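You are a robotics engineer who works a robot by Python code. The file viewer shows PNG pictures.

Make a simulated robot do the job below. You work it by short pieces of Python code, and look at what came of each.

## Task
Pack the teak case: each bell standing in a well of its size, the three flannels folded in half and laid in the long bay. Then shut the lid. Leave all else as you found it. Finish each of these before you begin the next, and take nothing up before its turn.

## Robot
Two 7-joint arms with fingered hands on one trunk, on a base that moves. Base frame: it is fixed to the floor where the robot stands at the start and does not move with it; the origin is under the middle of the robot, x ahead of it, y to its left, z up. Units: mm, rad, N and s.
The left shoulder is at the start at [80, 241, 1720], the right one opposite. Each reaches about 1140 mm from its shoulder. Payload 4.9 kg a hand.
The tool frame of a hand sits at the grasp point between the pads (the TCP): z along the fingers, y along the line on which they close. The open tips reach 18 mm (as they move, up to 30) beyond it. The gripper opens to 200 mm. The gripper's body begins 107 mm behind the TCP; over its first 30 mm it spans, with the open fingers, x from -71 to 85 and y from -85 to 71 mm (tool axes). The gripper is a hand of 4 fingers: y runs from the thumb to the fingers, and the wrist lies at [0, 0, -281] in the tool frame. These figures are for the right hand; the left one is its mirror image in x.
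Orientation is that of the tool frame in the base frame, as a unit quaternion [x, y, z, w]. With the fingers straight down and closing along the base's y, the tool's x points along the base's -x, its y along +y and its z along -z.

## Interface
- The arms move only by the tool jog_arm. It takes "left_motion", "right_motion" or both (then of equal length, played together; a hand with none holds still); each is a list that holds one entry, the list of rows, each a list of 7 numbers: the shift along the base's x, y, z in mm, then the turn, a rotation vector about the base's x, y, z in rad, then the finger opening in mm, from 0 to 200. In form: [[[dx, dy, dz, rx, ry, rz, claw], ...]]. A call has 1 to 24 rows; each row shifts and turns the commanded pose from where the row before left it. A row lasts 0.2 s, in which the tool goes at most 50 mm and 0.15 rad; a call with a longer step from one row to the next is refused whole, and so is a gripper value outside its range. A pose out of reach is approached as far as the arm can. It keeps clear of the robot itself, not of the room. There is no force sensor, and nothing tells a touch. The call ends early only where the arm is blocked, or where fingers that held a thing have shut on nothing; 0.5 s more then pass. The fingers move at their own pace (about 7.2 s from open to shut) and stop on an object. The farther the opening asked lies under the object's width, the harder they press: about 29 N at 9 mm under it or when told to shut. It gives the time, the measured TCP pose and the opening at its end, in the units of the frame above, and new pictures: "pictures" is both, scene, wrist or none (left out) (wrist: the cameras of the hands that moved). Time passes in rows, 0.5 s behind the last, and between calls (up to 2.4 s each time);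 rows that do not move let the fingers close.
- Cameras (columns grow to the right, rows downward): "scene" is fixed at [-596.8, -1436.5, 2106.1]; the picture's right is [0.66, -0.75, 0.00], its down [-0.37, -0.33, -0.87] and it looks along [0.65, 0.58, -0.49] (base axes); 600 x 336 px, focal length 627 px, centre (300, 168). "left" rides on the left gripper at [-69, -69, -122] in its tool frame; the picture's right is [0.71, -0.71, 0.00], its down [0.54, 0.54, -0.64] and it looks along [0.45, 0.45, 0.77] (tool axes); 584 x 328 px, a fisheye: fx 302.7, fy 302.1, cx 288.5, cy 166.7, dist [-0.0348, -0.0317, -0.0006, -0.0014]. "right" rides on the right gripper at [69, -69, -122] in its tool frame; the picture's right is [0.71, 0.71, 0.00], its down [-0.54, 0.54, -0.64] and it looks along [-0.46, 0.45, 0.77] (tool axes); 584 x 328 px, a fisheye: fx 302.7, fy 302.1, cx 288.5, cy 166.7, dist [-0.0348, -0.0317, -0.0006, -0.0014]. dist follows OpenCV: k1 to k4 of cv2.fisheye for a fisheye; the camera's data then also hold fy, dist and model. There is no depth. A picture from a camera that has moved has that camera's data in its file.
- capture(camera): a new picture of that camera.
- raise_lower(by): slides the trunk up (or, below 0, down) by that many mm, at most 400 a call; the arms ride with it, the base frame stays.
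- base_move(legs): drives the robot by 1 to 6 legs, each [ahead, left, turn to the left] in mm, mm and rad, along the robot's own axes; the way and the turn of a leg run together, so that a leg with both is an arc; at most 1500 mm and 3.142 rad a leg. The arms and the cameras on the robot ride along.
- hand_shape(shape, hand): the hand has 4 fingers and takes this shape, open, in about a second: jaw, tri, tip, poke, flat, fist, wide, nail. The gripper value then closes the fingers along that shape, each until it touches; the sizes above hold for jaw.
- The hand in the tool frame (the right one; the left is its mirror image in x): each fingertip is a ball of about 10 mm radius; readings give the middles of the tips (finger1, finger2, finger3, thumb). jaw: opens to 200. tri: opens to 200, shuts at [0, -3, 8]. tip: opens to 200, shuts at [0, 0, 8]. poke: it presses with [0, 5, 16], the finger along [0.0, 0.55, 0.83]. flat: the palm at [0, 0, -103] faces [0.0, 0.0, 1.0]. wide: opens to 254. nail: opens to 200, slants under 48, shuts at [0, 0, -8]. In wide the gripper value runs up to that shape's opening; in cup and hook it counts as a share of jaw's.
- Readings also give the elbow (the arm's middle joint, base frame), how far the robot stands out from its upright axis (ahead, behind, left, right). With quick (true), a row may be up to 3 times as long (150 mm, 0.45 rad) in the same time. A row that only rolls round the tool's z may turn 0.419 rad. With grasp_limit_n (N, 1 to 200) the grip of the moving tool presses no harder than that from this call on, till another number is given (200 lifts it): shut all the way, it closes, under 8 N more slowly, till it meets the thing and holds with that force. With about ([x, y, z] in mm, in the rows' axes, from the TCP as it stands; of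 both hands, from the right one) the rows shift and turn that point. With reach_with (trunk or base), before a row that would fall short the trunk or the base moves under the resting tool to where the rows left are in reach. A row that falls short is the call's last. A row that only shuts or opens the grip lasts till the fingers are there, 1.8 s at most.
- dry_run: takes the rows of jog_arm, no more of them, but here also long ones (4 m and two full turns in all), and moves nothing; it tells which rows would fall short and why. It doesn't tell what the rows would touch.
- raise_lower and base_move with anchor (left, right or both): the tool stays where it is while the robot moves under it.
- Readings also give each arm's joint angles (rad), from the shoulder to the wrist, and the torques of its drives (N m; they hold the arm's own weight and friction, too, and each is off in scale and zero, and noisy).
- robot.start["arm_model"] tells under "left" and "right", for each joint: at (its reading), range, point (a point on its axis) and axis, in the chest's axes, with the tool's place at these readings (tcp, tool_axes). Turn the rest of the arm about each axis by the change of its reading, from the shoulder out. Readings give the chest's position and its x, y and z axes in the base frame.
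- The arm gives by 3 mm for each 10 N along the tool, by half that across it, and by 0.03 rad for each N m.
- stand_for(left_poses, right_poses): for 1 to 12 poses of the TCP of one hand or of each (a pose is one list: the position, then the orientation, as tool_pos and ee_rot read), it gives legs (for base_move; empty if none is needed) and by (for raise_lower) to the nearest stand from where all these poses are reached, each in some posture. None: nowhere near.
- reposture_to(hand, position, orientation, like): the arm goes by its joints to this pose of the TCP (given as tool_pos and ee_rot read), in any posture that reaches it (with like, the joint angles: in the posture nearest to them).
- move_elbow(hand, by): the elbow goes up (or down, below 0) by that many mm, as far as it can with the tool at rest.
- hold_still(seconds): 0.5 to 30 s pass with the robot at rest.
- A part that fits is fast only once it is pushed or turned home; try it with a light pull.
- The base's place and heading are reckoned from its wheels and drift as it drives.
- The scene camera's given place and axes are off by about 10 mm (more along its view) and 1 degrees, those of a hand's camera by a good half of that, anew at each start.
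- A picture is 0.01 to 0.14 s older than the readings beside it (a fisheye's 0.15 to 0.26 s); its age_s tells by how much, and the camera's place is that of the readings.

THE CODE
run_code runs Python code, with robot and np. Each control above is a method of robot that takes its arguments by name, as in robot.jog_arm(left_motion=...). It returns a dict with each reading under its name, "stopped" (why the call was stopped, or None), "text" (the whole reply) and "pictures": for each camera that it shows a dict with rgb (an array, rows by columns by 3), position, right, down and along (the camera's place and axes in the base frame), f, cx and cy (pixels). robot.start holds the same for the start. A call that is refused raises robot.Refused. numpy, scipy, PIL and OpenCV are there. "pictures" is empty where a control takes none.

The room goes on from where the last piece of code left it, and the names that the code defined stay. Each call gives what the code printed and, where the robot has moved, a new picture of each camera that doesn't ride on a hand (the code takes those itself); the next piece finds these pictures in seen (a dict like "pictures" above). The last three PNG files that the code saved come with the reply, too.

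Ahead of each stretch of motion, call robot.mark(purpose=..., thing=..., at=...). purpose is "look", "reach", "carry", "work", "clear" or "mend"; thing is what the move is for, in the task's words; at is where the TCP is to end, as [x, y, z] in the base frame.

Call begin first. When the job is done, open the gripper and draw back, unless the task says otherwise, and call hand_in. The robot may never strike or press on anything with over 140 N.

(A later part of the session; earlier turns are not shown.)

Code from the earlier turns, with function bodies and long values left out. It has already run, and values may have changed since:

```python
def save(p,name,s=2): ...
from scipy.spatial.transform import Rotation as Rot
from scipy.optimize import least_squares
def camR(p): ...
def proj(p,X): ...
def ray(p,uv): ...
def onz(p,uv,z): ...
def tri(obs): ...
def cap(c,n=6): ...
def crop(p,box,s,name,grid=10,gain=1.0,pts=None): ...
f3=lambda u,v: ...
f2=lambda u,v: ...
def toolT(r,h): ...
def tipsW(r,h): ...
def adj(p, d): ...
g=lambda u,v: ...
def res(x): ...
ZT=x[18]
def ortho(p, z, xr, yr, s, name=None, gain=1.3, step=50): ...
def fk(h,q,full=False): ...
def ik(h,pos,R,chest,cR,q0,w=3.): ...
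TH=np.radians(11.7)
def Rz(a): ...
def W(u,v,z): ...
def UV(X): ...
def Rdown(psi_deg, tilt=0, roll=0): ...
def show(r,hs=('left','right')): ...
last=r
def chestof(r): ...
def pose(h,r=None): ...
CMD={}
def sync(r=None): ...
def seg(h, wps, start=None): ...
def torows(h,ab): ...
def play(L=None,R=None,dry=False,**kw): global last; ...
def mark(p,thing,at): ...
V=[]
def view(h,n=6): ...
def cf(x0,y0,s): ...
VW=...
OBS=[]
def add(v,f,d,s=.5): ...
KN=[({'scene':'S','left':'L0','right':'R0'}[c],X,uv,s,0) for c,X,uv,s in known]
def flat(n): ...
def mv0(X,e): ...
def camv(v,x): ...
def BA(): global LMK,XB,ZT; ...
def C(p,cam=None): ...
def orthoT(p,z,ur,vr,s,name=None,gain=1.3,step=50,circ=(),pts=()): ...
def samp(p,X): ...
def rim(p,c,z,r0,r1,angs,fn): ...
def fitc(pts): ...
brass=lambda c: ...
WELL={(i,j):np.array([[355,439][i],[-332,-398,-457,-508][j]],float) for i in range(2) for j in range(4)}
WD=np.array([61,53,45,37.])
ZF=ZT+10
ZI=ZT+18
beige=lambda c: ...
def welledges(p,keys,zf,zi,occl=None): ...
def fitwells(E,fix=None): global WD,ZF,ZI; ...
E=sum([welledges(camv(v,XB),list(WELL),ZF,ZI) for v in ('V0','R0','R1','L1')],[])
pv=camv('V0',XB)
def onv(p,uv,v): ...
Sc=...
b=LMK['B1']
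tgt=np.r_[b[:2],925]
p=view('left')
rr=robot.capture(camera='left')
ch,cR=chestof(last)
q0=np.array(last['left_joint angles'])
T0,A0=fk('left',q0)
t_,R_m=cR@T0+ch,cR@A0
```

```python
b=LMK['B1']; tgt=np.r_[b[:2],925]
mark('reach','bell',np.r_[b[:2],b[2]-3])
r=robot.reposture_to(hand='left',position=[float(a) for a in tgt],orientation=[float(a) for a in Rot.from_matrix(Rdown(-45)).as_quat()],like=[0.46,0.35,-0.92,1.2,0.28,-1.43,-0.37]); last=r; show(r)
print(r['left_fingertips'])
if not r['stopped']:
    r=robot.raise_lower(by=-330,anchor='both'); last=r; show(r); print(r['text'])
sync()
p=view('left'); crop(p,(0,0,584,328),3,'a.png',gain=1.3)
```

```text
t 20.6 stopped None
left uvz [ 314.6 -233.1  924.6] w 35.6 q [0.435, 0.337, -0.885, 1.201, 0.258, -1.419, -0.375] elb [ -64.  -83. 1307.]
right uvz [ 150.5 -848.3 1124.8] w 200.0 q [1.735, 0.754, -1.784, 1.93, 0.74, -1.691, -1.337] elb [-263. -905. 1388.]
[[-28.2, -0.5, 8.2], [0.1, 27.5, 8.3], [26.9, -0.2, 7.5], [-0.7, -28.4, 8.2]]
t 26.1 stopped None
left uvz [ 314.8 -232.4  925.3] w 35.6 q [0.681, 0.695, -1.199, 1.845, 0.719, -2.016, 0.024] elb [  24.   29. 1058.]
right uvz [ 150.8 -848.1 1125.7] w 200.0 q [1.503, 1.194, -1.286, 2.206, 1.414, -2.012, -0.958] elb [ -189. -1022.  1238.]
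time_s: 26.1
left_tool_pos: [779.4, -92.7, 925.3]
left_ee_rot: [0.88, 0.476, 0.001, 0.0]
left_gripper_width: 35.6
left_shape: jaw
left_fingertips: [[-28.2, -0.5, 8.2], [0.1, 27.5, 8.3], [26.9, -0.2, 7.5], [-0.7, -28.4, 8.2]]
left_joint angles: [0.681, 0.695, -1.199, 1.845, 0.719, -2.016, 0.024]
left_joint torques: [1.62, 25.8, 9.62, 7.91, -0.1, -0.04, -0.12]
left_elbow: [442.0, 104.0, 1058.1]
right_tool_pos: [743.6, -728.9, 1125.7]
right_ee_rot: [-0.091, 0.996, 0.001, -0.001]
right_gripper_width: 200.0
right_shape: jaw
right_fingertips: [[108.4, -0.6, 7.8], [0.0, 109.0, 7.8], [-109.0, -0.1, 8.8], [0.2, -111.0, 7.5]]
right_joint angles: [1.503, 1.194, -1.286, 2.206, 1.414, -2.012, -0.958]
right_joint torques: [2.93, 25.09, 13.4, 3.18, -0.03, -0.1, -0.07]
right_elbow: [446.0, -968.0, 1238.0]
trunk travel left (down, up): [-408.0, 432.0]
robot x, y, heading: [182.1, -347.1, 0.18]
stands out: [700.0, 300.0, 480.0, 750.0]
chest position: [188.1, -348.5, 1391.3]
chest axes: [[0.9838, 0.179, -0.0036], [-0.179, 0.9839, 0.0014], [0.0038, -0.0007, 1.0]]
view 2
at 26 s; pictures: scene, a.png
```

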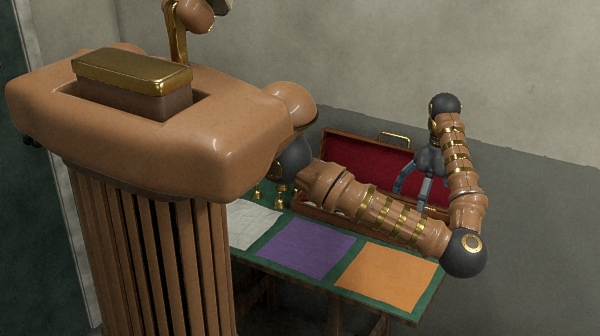

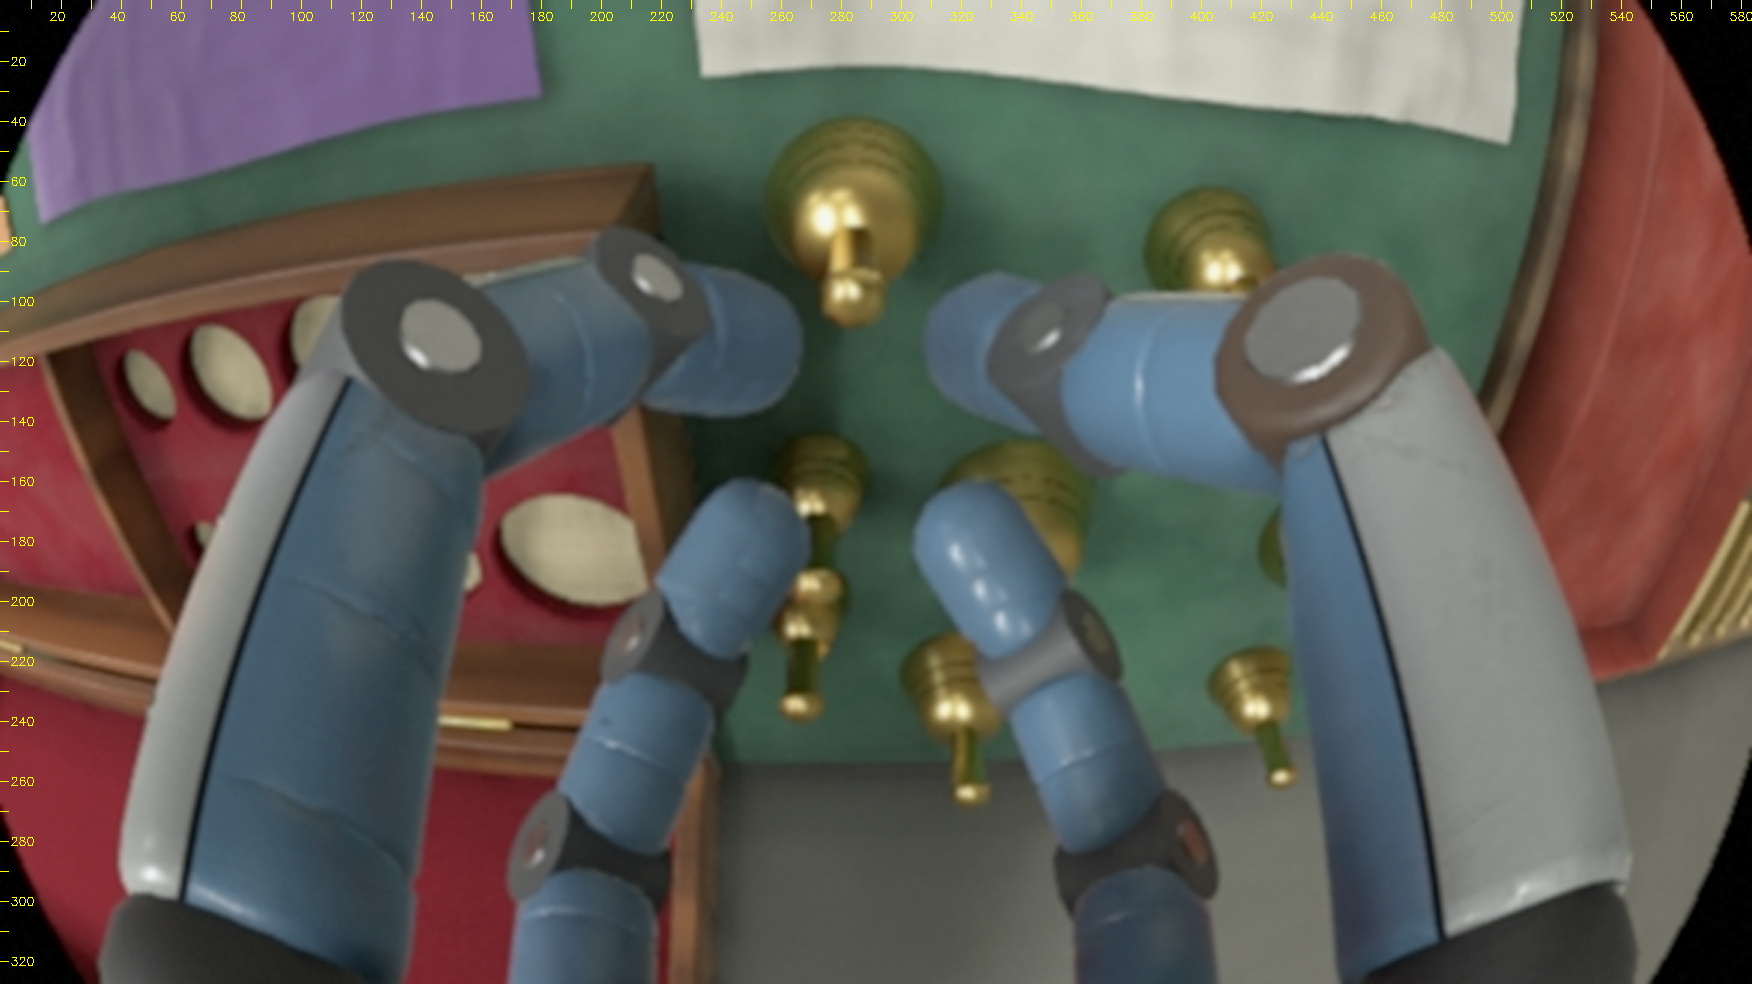

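```python
p=C(V[2]); pr=[proj(p,X) for X in list(tipsW(V[2]['r'],'left'))+[LMK[k] for k in ('B1','B5','B6','B7','B8','whFR','whFL','purFL','purFR','tabcFLb','hingeL')]]
print(np.round(pr,1))
crop(V[2],(160,10,360,210),6,'a.png',gain=1.4,pts=pr)
crop(V[2],(130,180,450,280),5,'b.png',gain=1.4,pts=pr)
```

```text
[[243.4 115.4]
 [250.1 179.3]
 [321.5 179.2]
 [328.1 114.8]
 [285.1  97.1]
 [427.9 258.1]
 [323.9 264.2]
 [272.7 194.6]
 [267.5 234.1]
 [233.9  24.5]
 [502.8  48.7]
 [180.5  30.5]
 [ 13.1  73.3]
 [217.   53.6]
 [154.  240.3]]
at 26 s; pictures: a.png, b.png
```

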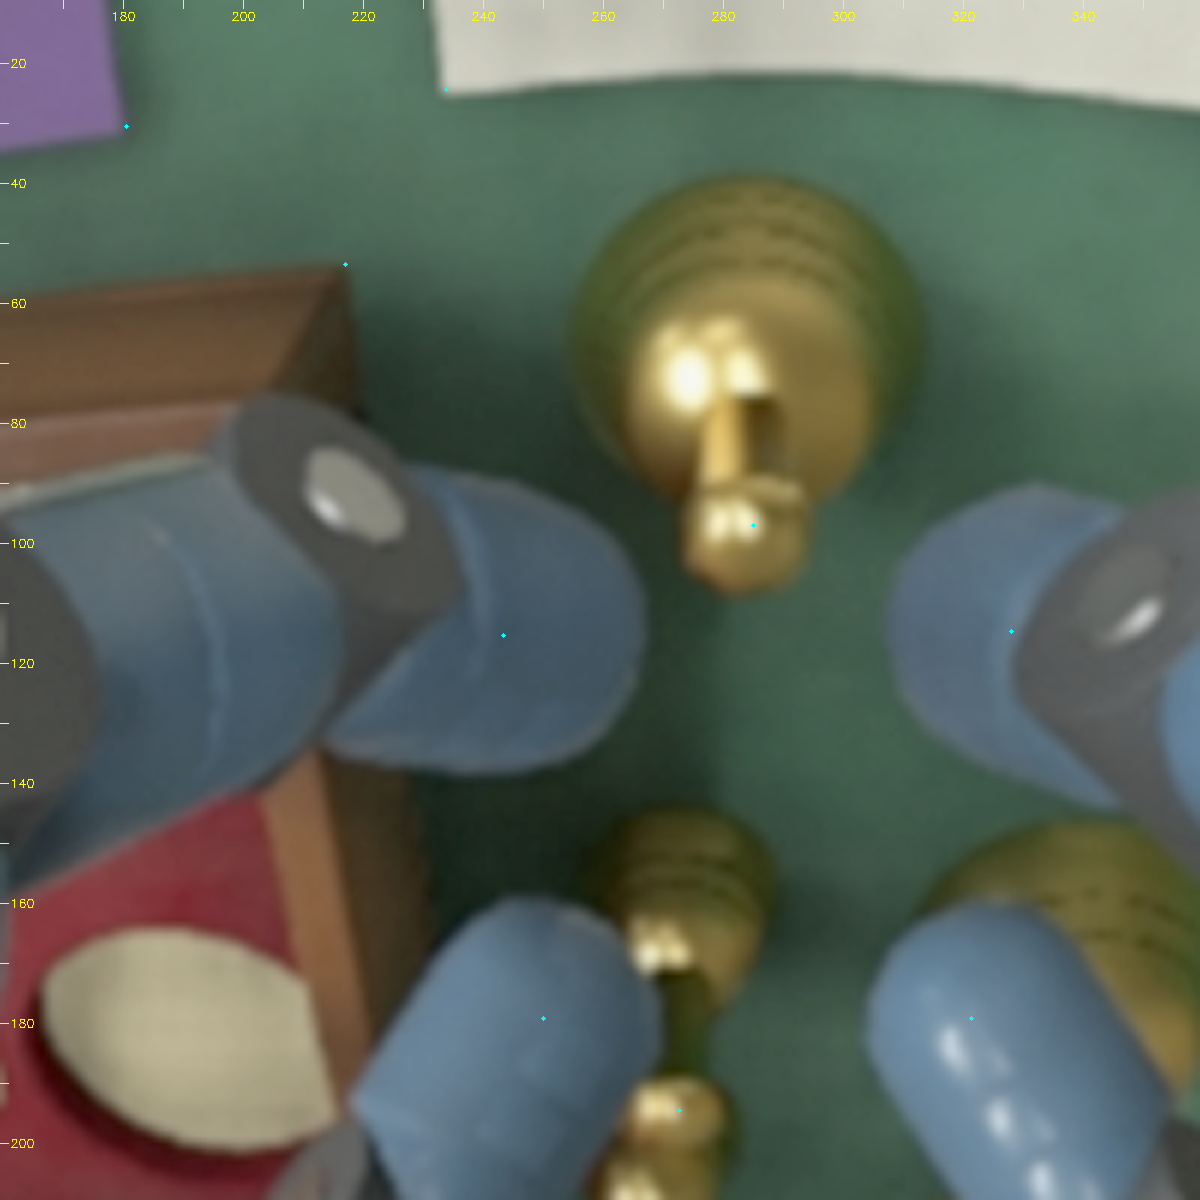

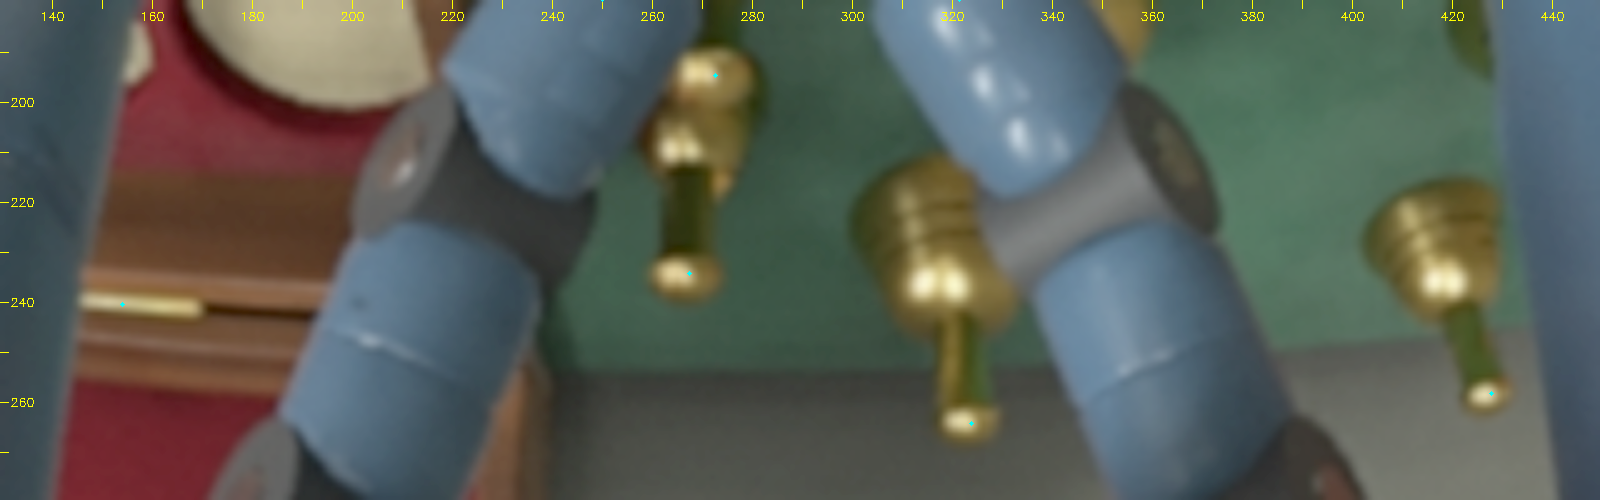

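```python
VW['V2']=(V[2],'left',1)
add('V2',cf(160,10,6),dict(B1=(747,534),whFR=(443,96),purFL=(124,134),tabcFLb=(347,263),B7=(676,1112)))
add('V2',cf(130,180,5),dict(B8=(686,277),B6=(968,421),B5=(1486,394)))
add('V2',f3,dict(whFL=(1510,145),purFR=(41,225),hingeL=(462,720)),.8) if False else add('V2',f3,dict(whFL=(1510,145),purFR=(41,225)),.8)
tw=tipsW(V[2]['r'],'left'); f_=cf(160,10,6)
KN+=[('V2',tw[0],f_(500,626),1.5,1),('V2',tw[1],f_(541,1018),1.5,1),('V2',tw[2],f_(987,1020),1.5,1),('V2',tw[3],f_(1035,636),1.5,1)]
OBS[:]=[o for o in OBS if o[1] not in('lidTR',)]
BA()
E=sum([welledges(camv(v,XB),list(WELL),ZF,ZI) for v in ('V0','R0','R1','L1','V2')],[]); fitwells(E)
pv=camv('V0',XB); f_=cf(70,10,6)
print('div bottom',UV(onz(pv,f_(222,958),ZI)), 'div top',[UV(onz(pv,f_(185,1020),z)) for z in (835,840,847)])
```

```text
scene [-1.27  -1.508 11.354] [-1.428 -0.437  0.237] sd [5.415 4.402 5.526]
left [-0.356 -1.018 11.681] [0.166 0.384 0.201] sd [0.625 0.501 0.842]
right [-0.216  1.227  4.02 ] [-0.557 -0.408  0.171] sd [1.237 1.071 1.762]
ZT 800.0858681112666 0.9953537400517533 drift [-0.687  2.631  0.004] cost 29.64865573539998
B1 [ 314.8 -233.2  859.5] [0.5 0.4 1.2]
B2 [ 326.  -125.7  853.7] [0.7 0.9 1.7]
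B3 [ 426.3 -177.4  862.1] [0.9 0.8 1.5]
B4 [442.  -47.6 863. ] [1.2 1.5 1.7]
B5 [529.3 -53.5 855. ] [1.5 1.4 1.5]
B6 [ 516.7 -190.   859.1] [1.1 0.9 1.3]
B7 [ 411.8 -243.9  852.1] [0.7 0.5 1.1]
B8 [ 468.2 -251.3  853.1] [1.9 0.7 1.8]
cFLt [ 301.3 -288.1  847.8] [0.5 0.5 1.6]
hingeL [ 488.8 -382.7  852.5] [1.8 1.  1.8]
hingeR [ 498.3 -741.3  846.6] [12.7  8.2 12.6]
orFL [ 276.2 -603.3  802. ] [1.5 1.4 1.2]
orFR [ 279.9 -854.   802.1] [1.8 1.7 1.2]
orNL [  24.7 -606.1  802. ] [1.5 1.4 1.2]
orNR [  26.8 -857.8  802.1] [3.4 2.7 1.2]
purFL [ 277.7 -318.1  802.1] [0.5 0.5 1.1]
purFR [ 272.7 -567.8  802. ] [1.3 1.2 1.1]
purNL [  26.4 -312.5  802.1] [1.1 1.3 1.1]
purNR [  21.6 -561.3  802. ] [1.4 1.3 1.2]
tabFR [ 585.7 -878.8  800.1] [3.3 2.2 1.2]
tabNL [ -0.    0.8 799.5] [1.5 1.8 1.3]
tabcFLb [ 301.2 -288.9  800. ] [0.5 0.4 1.2]
tabcFRb [ 306.7 -838.5  800.1] [1.8 1.7 1.2]
whFL [270.8 -20.2 802. ] [1.1 1.3 1.2]
whFR [ 276.5 -273.1  802.5] [0.4 0.4 1.1]
whNL [ 17.9 -25.2 802.2] [1.3 1.7 1.2]
whNR [  23.2 -276.1  802.9] [1.3 1.5 1.3]
big []
(0, 0) [ 352.3 -331.6] 32
(0, 1) [ 352.6 -397.6] 36
(0, 2) [ 353.2 -455.7] 52
(0, 3) [ 353.8 -505.7] 39
(1, 0) [ 437.2 -331.1] 43
(1, 1) [ 437.7 -397. ] 40
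(1, 2) [ 438.3 -454.9] 31
(1, 3) [ 438.3 -505.1] 17
[61.54  53.613 45.38  36.882] 807.6884228962493 816.2860331023659 0.1772758579111251
div bottom [ 483.254 -532.6    816.286] div top [array([ 489.401, -539.333,  835.   ]), array([ 484.841, -534.449,  840.   ]), array([ 478.457, -527.613,  847.   ])]
at 26 s; pictures: none, as the robot has not moved
```

```python
b=LMK['B1']; gp=np.r_[b[:2],b[2]-3]
mark('reach','bell',gp)
play(L=seg('left',[(gp,Rdown(-45),30,5,'io')]))
p=view('left',3); crop(p,(140,20,440,260),4,'a.png',gain=1.4)
```

```text
t 27.4 stopped None
left uvz [ 314.2 -233.5  855.7] w 30.0 q [0.768, 0.773, -1.442, 1.766, 0.789, -1.798, 0.091] elb [  25.   62. 1074.]
  err [-0.5 -0.4 -0.8] [0.1  0.05 0.17]
view 3
at 27 s; pictures: scene, a.png
```

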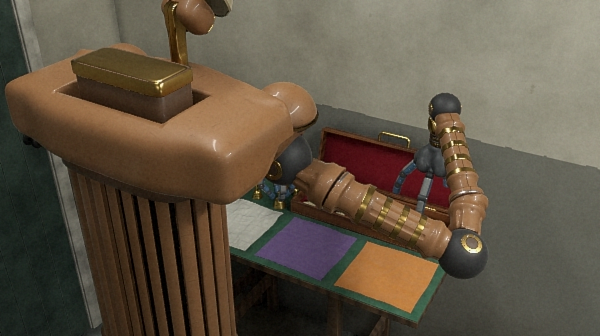

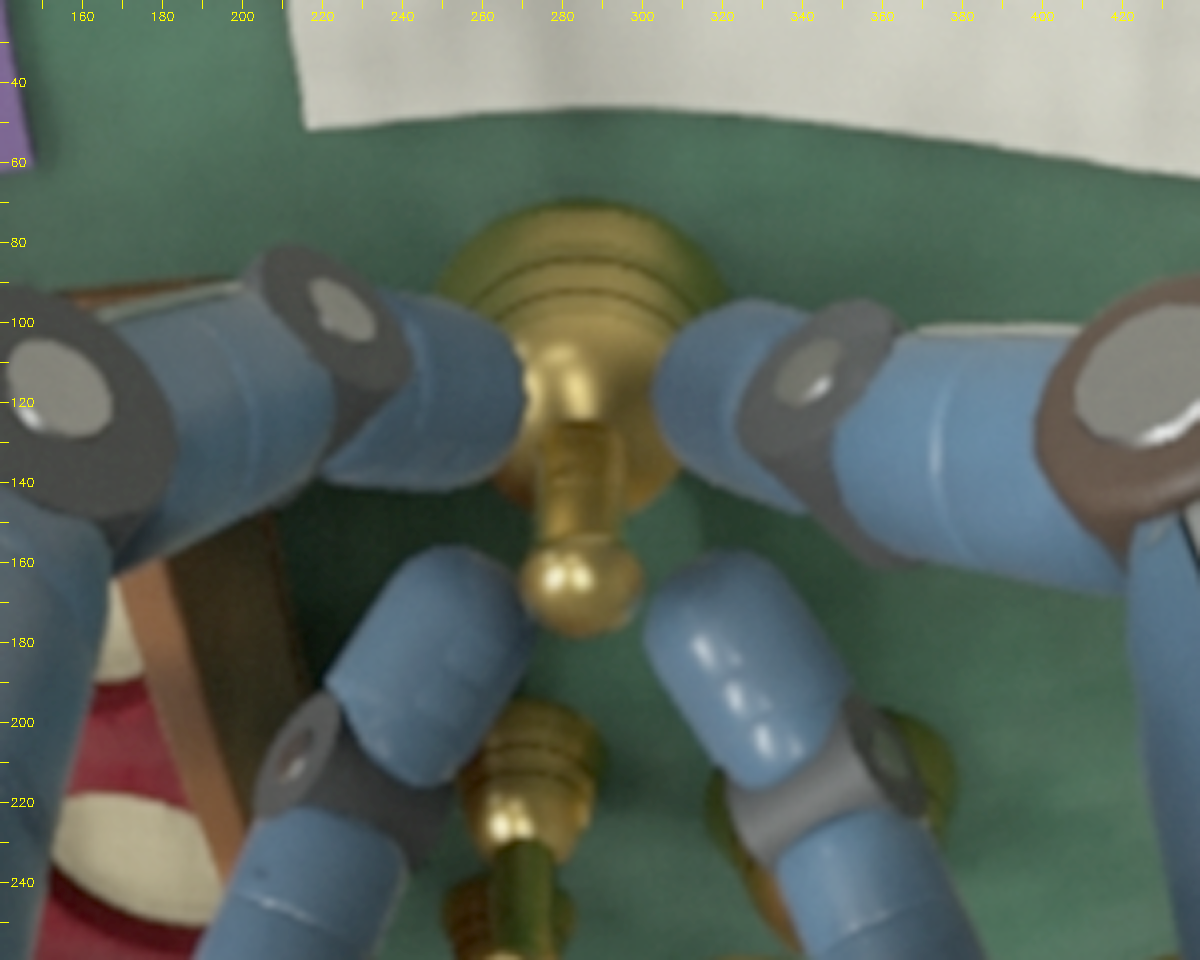

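```python
print(proj(C(V[3]),LMK['B1']))
play(L=seg('left',[(None,None,0,1)]),grasp_limit_n=10)
print(last['left_fingertips'])
p=view('left',3); crop(p,(200,40,380,220),5,'a.png',gain=1.4)
```

```text
[286.441 167.151]
t 28.8 stopped None
left uvz [ 314.4 -233.6  855.6] w 6.9 q [0.768, 0.773, -1.442, 1.766, 0.789, -1.798, 0.091] elb [  25.   62. 1073.]
  err [-0.3 -0.5 -0.9] [0.1  0.05 0.17]
[[-12.8, -0.2, 8.0], [0.0, 13.7, 9.8], [14.5, -0.2, 8.5], [0.3, -13.0, 8.0]]
view 4
at 29 s; pictures: scene, a.png
```

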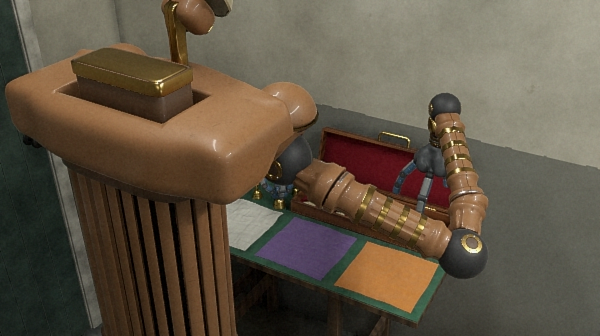

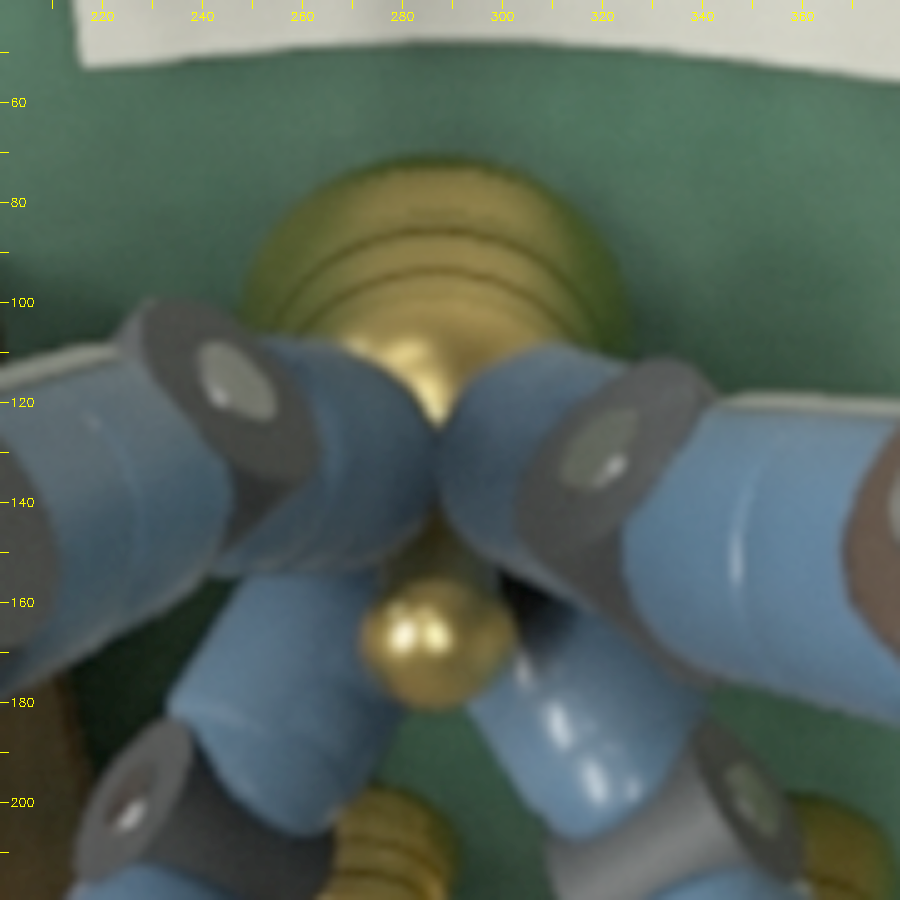

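```python
def arc(h,pts,R1=None,grip=None,vmax=38,rad=30,n=None,rs=(0,1),start=None,v0=.35,gripat=None):
    # rounded polyline from the commanded pose through pts, eased at both ends
    t,R,gp=start or CMD[h]; Pn=[np.array(t,float)]+[np.array(p,float) for p in pts]; D=[Pn[0]]
    for i in range(1,len(Pn)-1):
        a,b,c=Pn[i-1],Pn[i],Pn[i+1]; la=np.linalg.norm(b-a); lc=np.linalg.norm(c-b)
        ra=min(rad,la*(.5 if i>1 else .9)); rc=min(rad,lc*(.5 if i<len(Pn)-2 else .9))
        p0=b+(a-b)*ra/la; p2=b+(c-b)*rc/lc
        for s in np.linspace(0,1,10): D.append((1-s)**2*p0+2*s*(1-s)*b+s*s*p2)
    D.append(Pn[-1]); D=np.array(D); L=np.r_[0,np.cumsum(np.linalg.norm(np.diff(D,axis=0),axis=1))]
    R1=R if R1 is None else R1; rv=Rot.from_matrix(R1@R.T).as_rotvec()
    pk=v0+(1-v0)*np.pi/2
    n=n or int(max(2,np.ceil(L[-1]*pk/vmax),np.ceil(np.linalg.norm(rv)*pk/(rs[1]-rs[0])/.14)))
    out=[]
    for i in range(1,n+1):
        s=i/n; s=v0*s+(1-v0)*(1-np.cos(np.pi*s))/2
        X=np.array([np.interp(s*L[-1],L,D[:,k]) for k in range(3)]); sr=np.clip((s-rs[0])/(rs[1]-rs[0]),0,1)
        gg=gp if grip is None else grip
        if gripat is not None and s<gripat: gg=gp
        out.append((X,Rot.from_rotvec(rv*sr).as_matrix()@R,gg))
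    return out
def up(X,z): return np.r_[X[:2],z]
def rimfit(p,c0,z,D,fn,span=1.15):
    d=p['position']-np.r_[c0[:2],z]; a0=np.arctan2(d[1],d[0])
    e=rim(p,c0,z,D/2-6,D/2+6,a0+np.linspace(-span,span,31),fn)
    s=least_squares(lambda x:np.hypot(e[:,0]-x[0],e[:,1]-x[1])-D/2,c0[:2],loss='soft_l1',f_scale=.3)
    return s.x,np.median(np.abs(s.fun))
def checkhover(k,D,H,name='a.png'):
    # H: TCP height over the bell's mouth
    p=C(view('left',4)); t,R=pose('left'); base=t+R@[0,0,H]
    a=np.linspace(0,2*np.pi,40,endpoint=False); ci=np.c_[np.cos(a),np.sin(a),0*a]
    pp=np.r_[proj(p,base+ci@R.T*D/2),proj(p,W(*WELL[k],ZI)+ci*WD[k[1]]/2)]
    crop(p,(200,20,380,200),6,name,gain=1.5,pts=pp); return p
Hg=pose('left')[0][2]-ZT; print(Hg)
k=(1,1); w=W(*WELL[k],ZI+10+Hg); t=CMD['left'][0]
mark('carry','bell',W(*WELL[k],ZF+Hg))
play(L=arc('left',[up(t,ZT+Hg+80),up(w,ZT+Hg+80),w]))
print(last['left_fingertips'])
p=checkhover(k,48,Hg); crop(p,(0,0,584,328),3,'b.png',gain=1.4)
```

```text
55.51413188873346
t 31.7 stopped None
left uvz [ 437.8 -397.4  881. ] w 7.6 q [0.225, 1.077, -1.356, 1.197, 1.037, -1.573, 0.152] elb [ 163.  -83. 1185.]
  err [ 0.2 -0.4 -0.8] [-0.06  0.36 -0.24]
[[-12.8, -0.2, 8.0], [0.0, 13.7, 9.8], [14.5, -0.2, 8.5], [0.3, -13.0, 8.0]]
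view 5
at 32 s; pictures: scene, a.png, b.png
```

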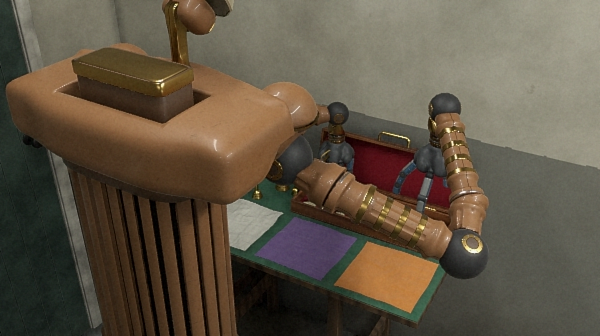

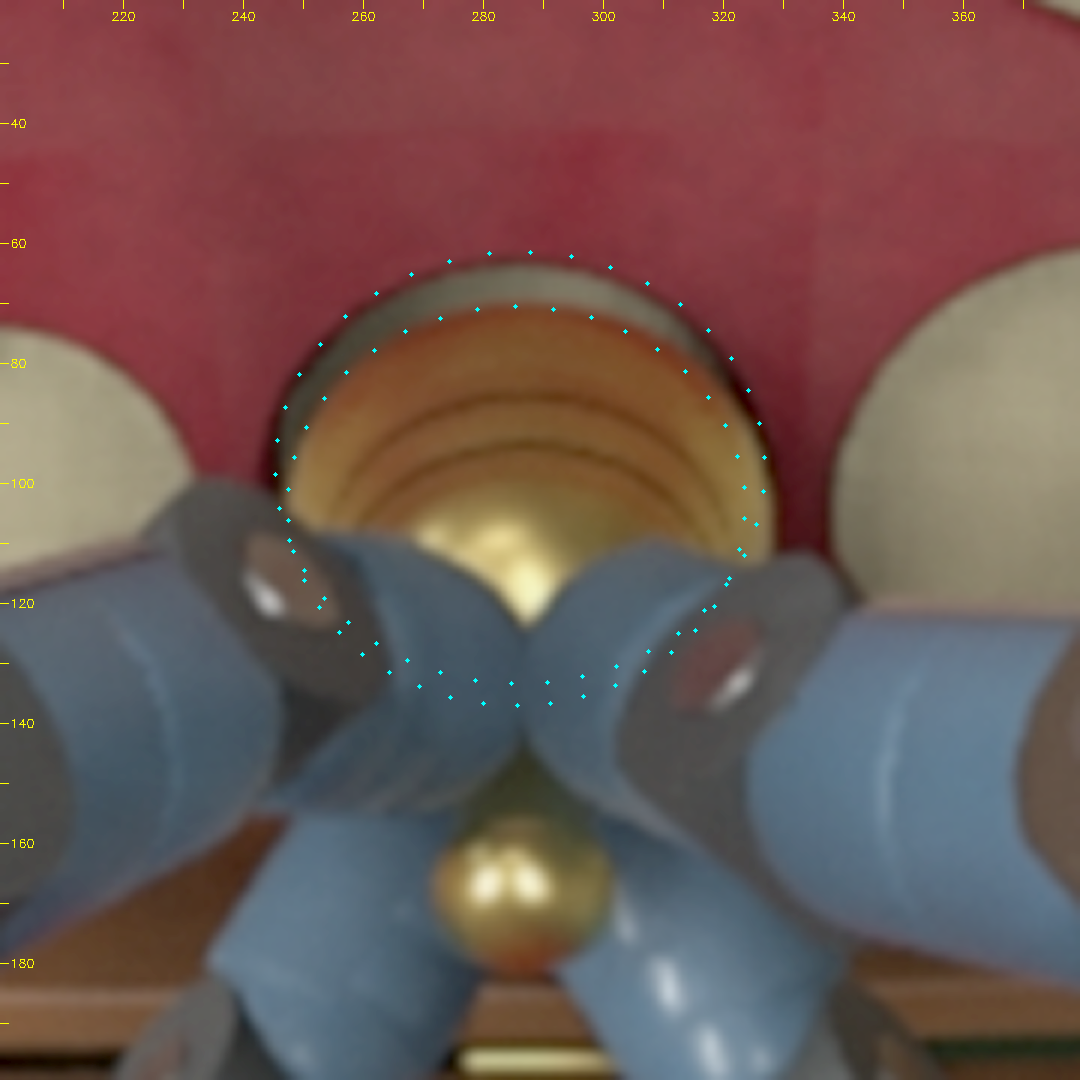

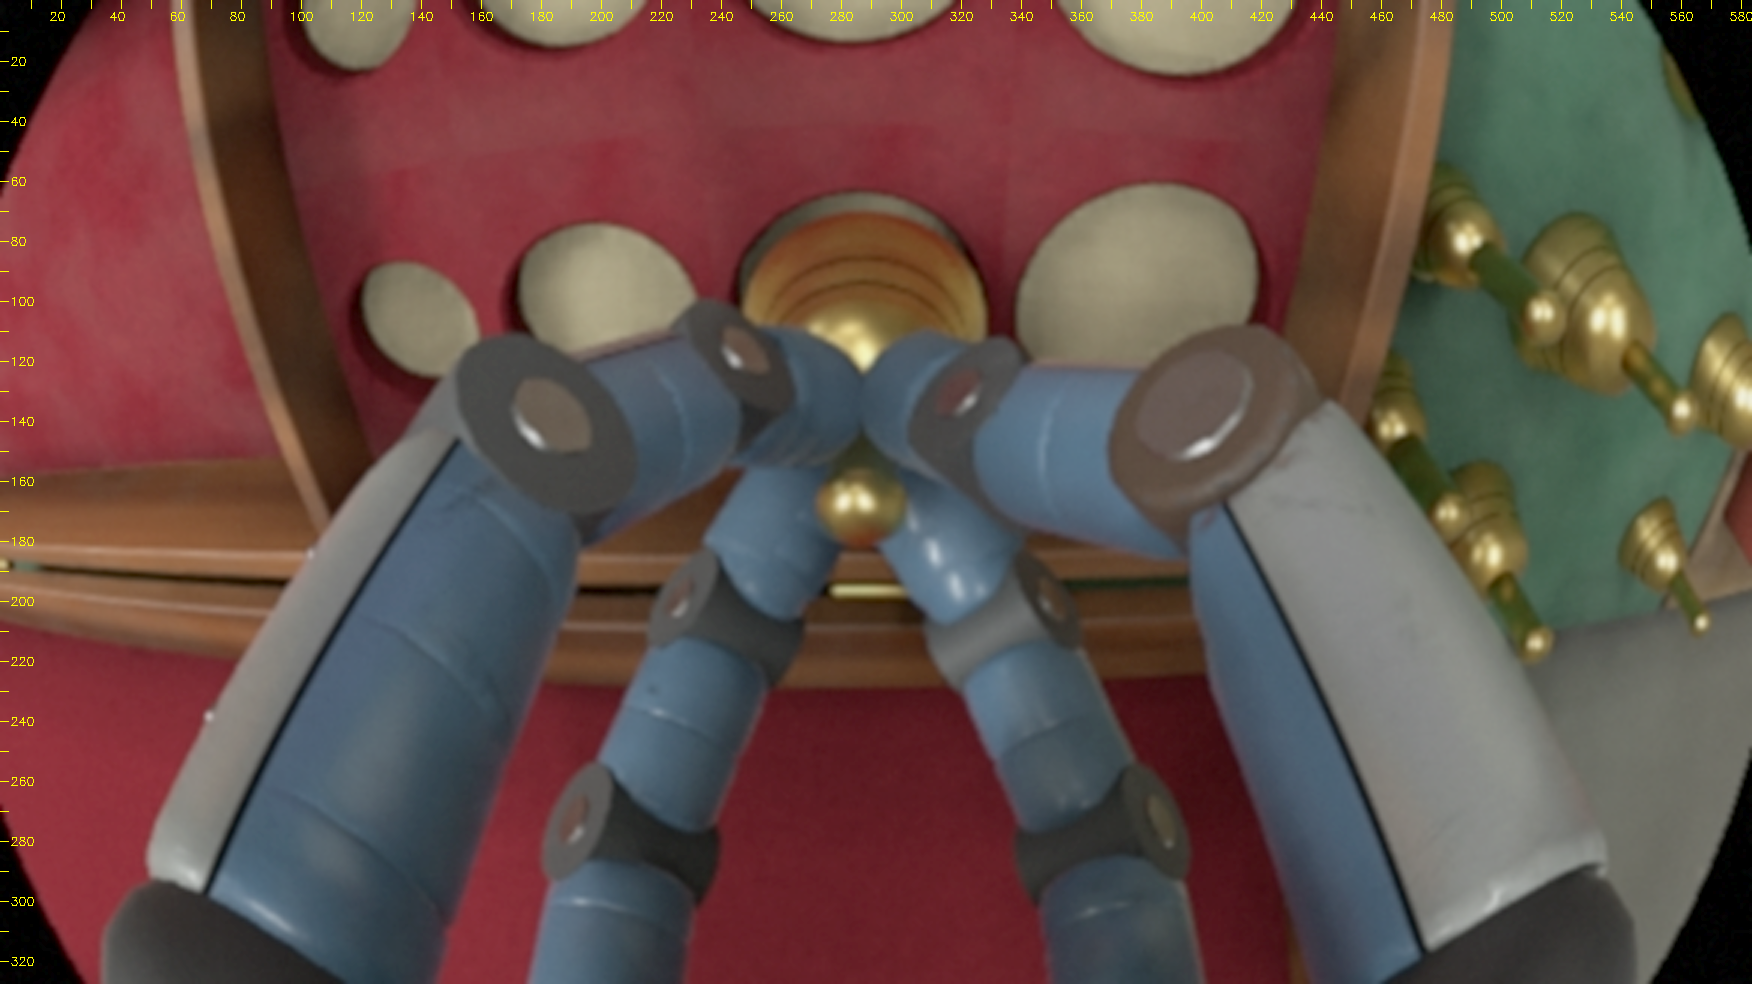

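```python
def setdown(k,Hg,d=(0,0),op=26):
    w=W(*(WELL[k]+d),ZF+Hg+0.3); t=CMD['left'][0]
    play(L=seg('left',[(up(w,(t[2]+w[2])/2-1),None,None,1),(w,None,None,2,'o'),(None,None,None,1),(None,None,op,1)]))
setdown((1,1),Hg,(1,-.8))
p=view('left',3); crop(p,(200,20,380,200),5,'a.png',gain=1.5)
b=LMK['B2']; gp=np.r_[b[:2],b[2]-3]; t=CMD['left'][0]
mark('reach','bell',gp)
play(L=arc('left',[up(t,925),up(gp,925),gp],grip=30,gripat=.3,rad=35))
def checkgrasp(bn,name='b.png'):
    p=C(view('left',3)); t,R=pose('left')
    crop(p,(200,40,380,220),5,name,gain=1.5,pts=[proj(p,LMK[bn]),proj(p,t+R@[0,0,-3])]); return p
checkgrasp('B2');
```

```text
t 33.6 stopped None
left uvz [ 439.  -398.   863.2] w 25.1 q [0.215, 1.059, -1.358, 1.166, 1.023, -1.546, 0.136] elb [ 160.  -87. 1179.]
  err [ 0.3 -0.1 -0.3] [-0.01  0.26 -0.24]
view 6
t 36.9 stopped None
left uvz [ 325.6 -125.9  850.1] w 29.7 q [0.97, 0.93, -1.597, 1.752, 0.937, -1.658, -0.005] elb [   7.  144. 1121.]
  err [-0.3 -0.2 -0.6] [-0.01  0.26 -0.24]
view 7
at 37 s; pictures: scene, a.png, b.png
```

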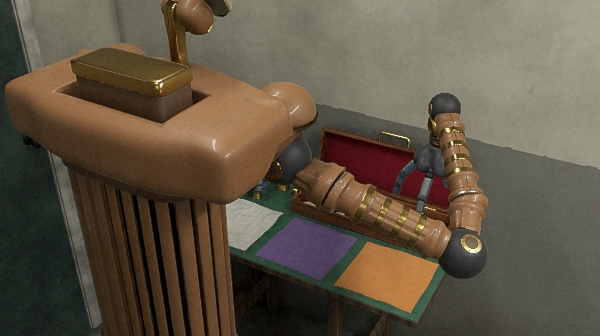

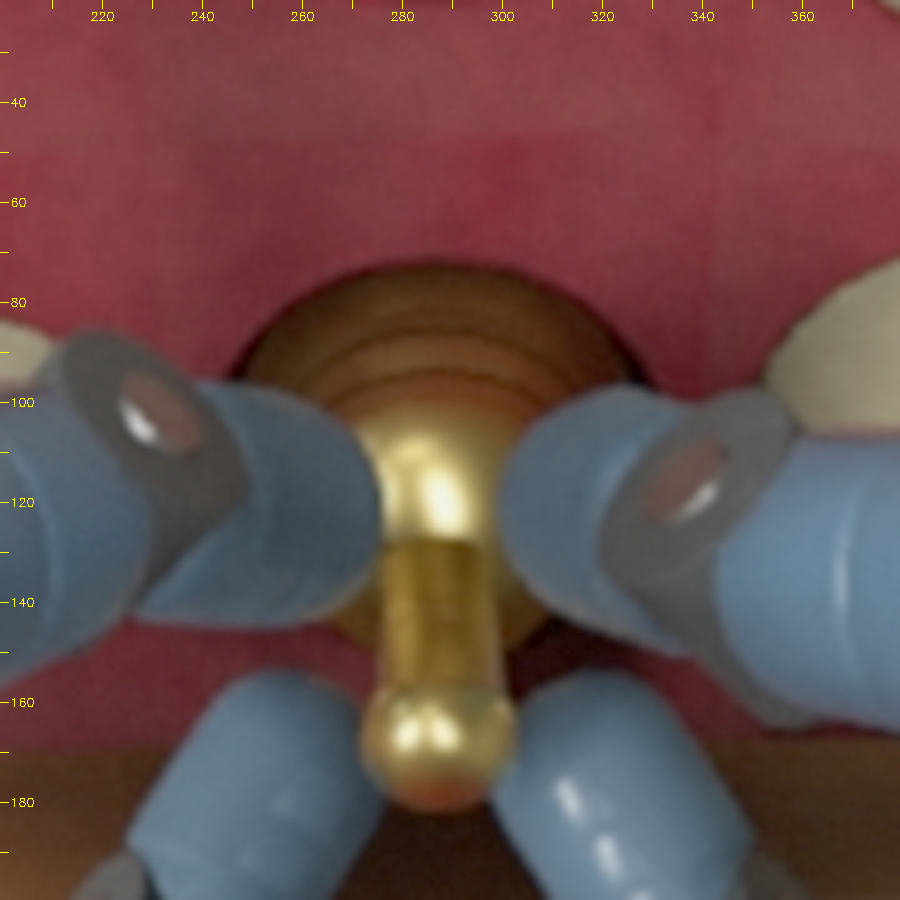

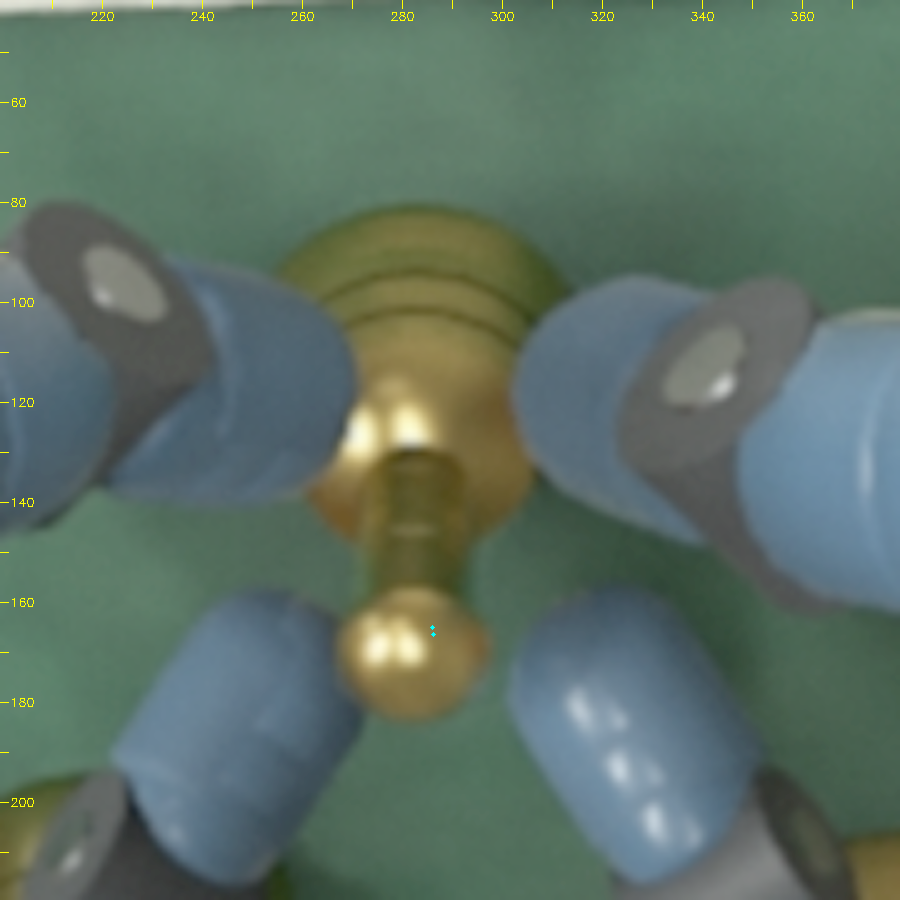

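```python
p=C(V[5])
for b in ['B%d'%i for i in range(2,9)]: print(b,(proj(p,LMK[b])+.5)*3)
VW['V3']=(V[3],'left',1);VW['V5']=(V[5],'left',1);VW['V7']=(V[7],'left',1)
add('V3',cf(140,20,4),dict(B1=(581,585),whFR=(306,131)),.7)
add('V7',cf(200,40,5),dict(B2=(413,654)),.7)
for uv in [(1543,313),(1447,512),(1535,642),(1682,410),(1702,623)]:
    ds={b:np.linalg.norm(proj(p,LMK[b])-f3(*uv)) for b in ['B%d'%i for i in range(2,9)]}; b=min(ds,key=ds.get); print(uv,b,ds[b])
    if ds[b]<4: OBS.append(('V5',b,f3(*uv),.8))
BA()
E=sum([welledges(camv(v,XB),list(WELL),ZF,ZI) for v in ('V0','R0','R1','L1','V2')],[])+welledges(camv('V5',XB),[k for k in WELL if k!=(1,1)],ZF,ZI)*2; fitwells(E)
```

```text
B2 [1771.353  139.204]
B3 [1683.238  407.177]
B4 [1790.888  465.565]
B5 [1701.495  619.779]
B6 [1537.861  640.127]
B7 [1547.225  312.049]
B8 [1454.476  509.075]
(1543, 313) B7 1.332502220316774
(1447, 512) B8 2.5904301671033463
(1535, 642) B6 1.1157442252925762
(1682, 410) B3 1.1346171014391566
(1702, 623) B5 1.2849110156501298
scene [-1.873 -1.147 10.112] [-1.413 -0.419  0.254] sd [5.082 4.298 5.449]
left [ 0.3   -1.219 11.094] [0.102 0.308 0.147] sd [0.556 0.45  0.658]
right [-0.316  1.02   3.429] [-0.568 -0.407  0.197] sd [1.28  1.062 1.753]
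ZT 800.201971658523 0.8899533518783092 drift [-0.708  2.821  0.004] cost 36.76212668122153
B1 [ 314.8 -233.1  858.9] [0.5 0.4 0.9]
B2 [ 325.7 -127.   856.7] [0.7 0.5 1. ]
B3 [ 426.5 -177.2  862.4] [0.6 0.7 1.1]
B4 [442.1 -47.2 863.1] [1.  1.4 1.7]
B5 [529.5 -53.1 855.3] [1.2 1.2 1.3]
B6 [ 517.3 -189.8  859.1] [0.8 0.7 1.1]
B7 [ 412.2 -243.8  851.7] [0.5 0.4 0.9]
B8 [ 470.  -251.2  852. ] [0.8 0.6 1.1]
cFLt [ 301.3 -288.   847.8] [0.5 0.5 1.6]
hingeL [ 489.1 -382.8  852.7] [1.8 0.8 1.7]
hingeR [ 498.4 -741.5  846.6] [12.7  8.2 12.5]
orFL [ 276.1 -603.4  802.1] [1.4 1.3 1.1]
orFR [ 279.7 -854.3  802.2] [1.7 1.7 1.1]
orNL [  24.4 -606.2  802.1] [1.4 1.3 1.1]
orNR [  26.3 -858.   802.2] [3.4 2.7 1.1]
purFL [ 277.6 -318.   802.1] [0.5 0.4 1. ]
purFR [ 272.5 -568.   802.2] [1.2 1.2 1. ]
purNL [  26.3 -312.4  802.2] [1.1 1.1 1.1]
purNR [  21.3 -561.4  802.2] [1.3 1.3 1.1]
tabFR [ 585.6 -879.2  800.2] [3.2 2.2 1.1]
tabNL [ -0.1   1.2 799.7] [1.4 1.5 1.2]
tabcFLb [ 301.1 -288.8  800.1] [0.5 0.4 1.1]
tabcFRb [ 306.5 -838.8  800.2] [1.7 1.7 1.1]
whFL [270.6 -19.8 802. ] [0.9 1.2 1.1]
whFR [ 276.3 -273.1  802.6] [0.4 0.3 1. ]
whNL [ 17.8 -24.8 802.3] [1.2 1.4 1.1]
whNR [  23.1 -275.9  803. ] [1.3 1.4 1.2]
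big [('V0', 'B2', array([-0.9,  2.1]))]
(0, 0) [ 352.9 -331.6] 54
(0, 1) [ 353.3 -398.1] 48
(0, 2) [ 353.9 -456.5] 71
(0, 3) [ 354.6 -506.6] 68
(1, 0) [ 438.4 -331. ] 88
(1, 1) [ 438.6 -397.6] 40
(1, 2) [ 439.7 -455.6] 73
(1, 3) [ 440.2 -506.1] 72
[62.125 54.345 45.851 37.583] 806.740423653014 815.9274705802968 0.23236608813473758
at 37 s; pictures: none, as the robot has not moved
```

```python
ZT=800.; ZF=807.7; ZI=816.
def grabcarry(k,D,adjpos=None,Rp=None,zc=None):
    global Hg
    if adjpos is not None: play(L=seg('left',[(adjpos,None,None,1),(None,None,0,1)]),grasp_limit_n=10)
    else: play(L=seg('left',[(None,None,0,1)]),grasp_limit_n=10)
    print('tips',last['left_fingertips'])
    assert last['left_gripper_width']>4
    Hg=pose('left')[0][2]-ZT
    w=W(*WELL[k],ZI+10+Hg); t=CMD['left'][0]; zc=zc or ZT+Hg+88
    mark('carry','bell',W(*WELL[k],ZF+Hg))
    play(L=arc('left',[up(t,zc),up(w,zc),w],R1=Rp,rs=(.2,.8)))
    return checkhover(k,D,Hg)
p=grabcarry((1,2),41,W(326.3,-127.2,852.3))
```

```text
t 38.7 stopped None
left uvz [ 326.1 -127.   852. ] w 6.6 q [0.969, 0.932, -1.595, 1.754, 0.937, -1.662, -0.002] elb [   8.  144. 1122.]
  err [-0.2  0.2 -0.3] [-0.01  0.26 -0.24]
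tips [[-14.4, -0.2, 9.5], [-0.3, 15.7, 8.2], [14.3, 0.5, 8.5], [0.3, -13.0, 8.2]]
t 42.8 stopped None
left uvz [ 440.  -455.6  877.2] w 5.9 q [0.087, 1.101, -1.33, 1.068, 1.049, -1.538, 0.166] elb [ 170. -137. 1195.]
  err [ 0.2  0.1 -0.8] [-0.01  0.26 -0.24]
view 8
at 43 s; pictures: scene, a.png
```

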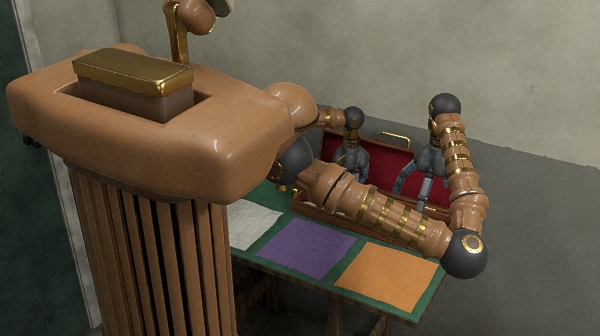

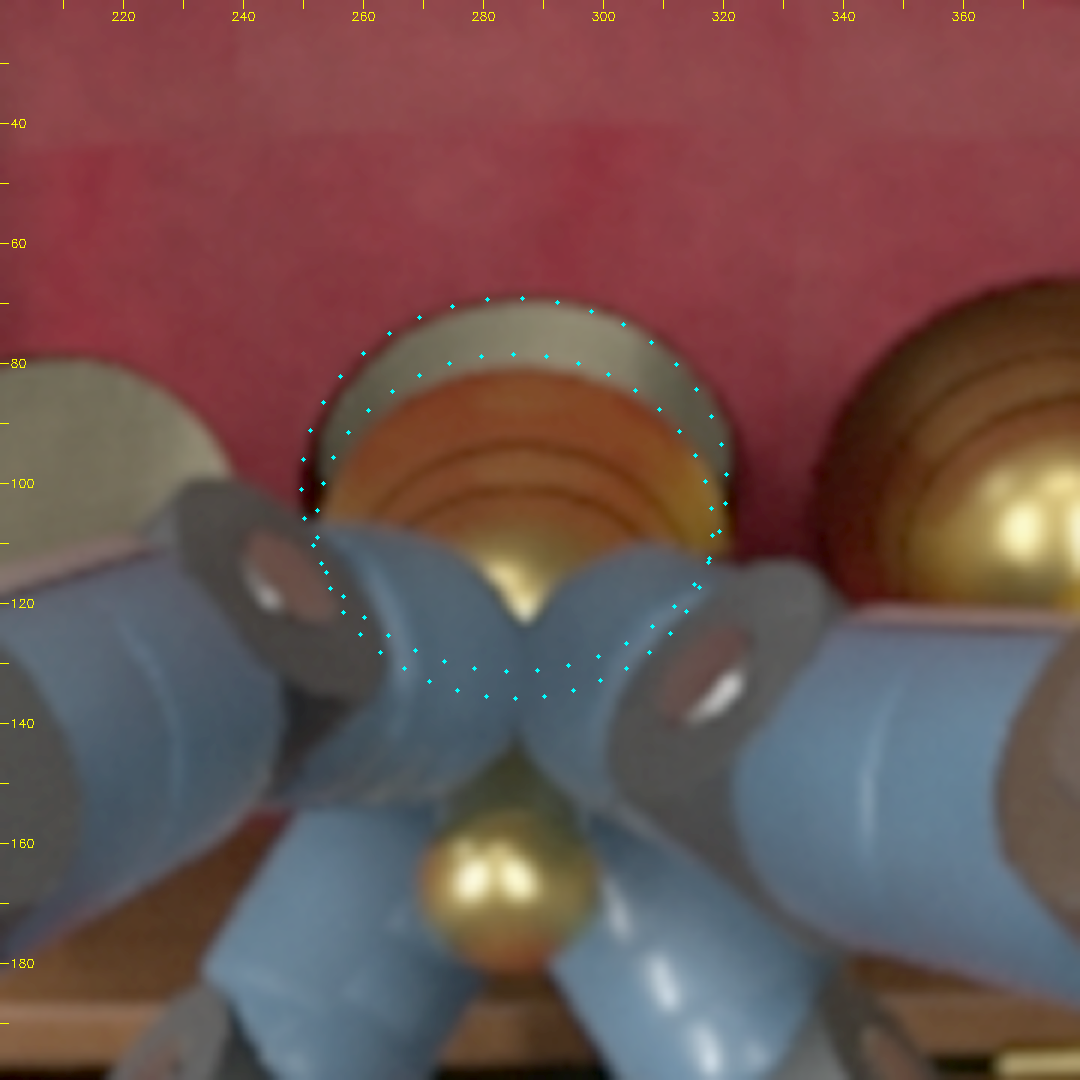

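```python
def reachbell(bn,R1=None,dz=-3,op=28,zc=928):
    b=LMK[bn]; gp=np.r_[b[:2],b[2]+dz]; t=CMD['left'][0]
    mark('reach','bell',gp)
    play(L=arc('left',[up(t,zc),up(gp,zc),gp],R1=R1,rs=(.2,.8),grip=op,gripat=.3,rad=35))
    return checkgrasp(bn)
setdown((1,2),Hg,(-1.3,0))
p=view('left',3); crop(p,(200,20,380,200),5,'a.png',gain=1.5)
reachbell('B7');
```

```text
t 44.7 stopped None
left uvz [ 438.6 -456.1  859.8] w 26.4 q [0.077, 1.082, -1.332, 1.044, 1.035, -1.515, 0.155] elb [ 166. -141. 1188.]
  err [ 0.3 -0.4 -0.2] [-0.01  0.26 -0.24]
view 9
t 47.8 stopped None
left uvz [ 411.9 -243.2  847.8] w 28.1 q [0.579, 0.988, -1.457, 1.428, 0.979, -1.585, 0.044] elb [ 106.   41. 1148.]
  err [-0.3  0.5 -0.9] [-0.01  0.26 -0.24]
view 10
at 48 s; pictures: scene, a.png, b.png
```

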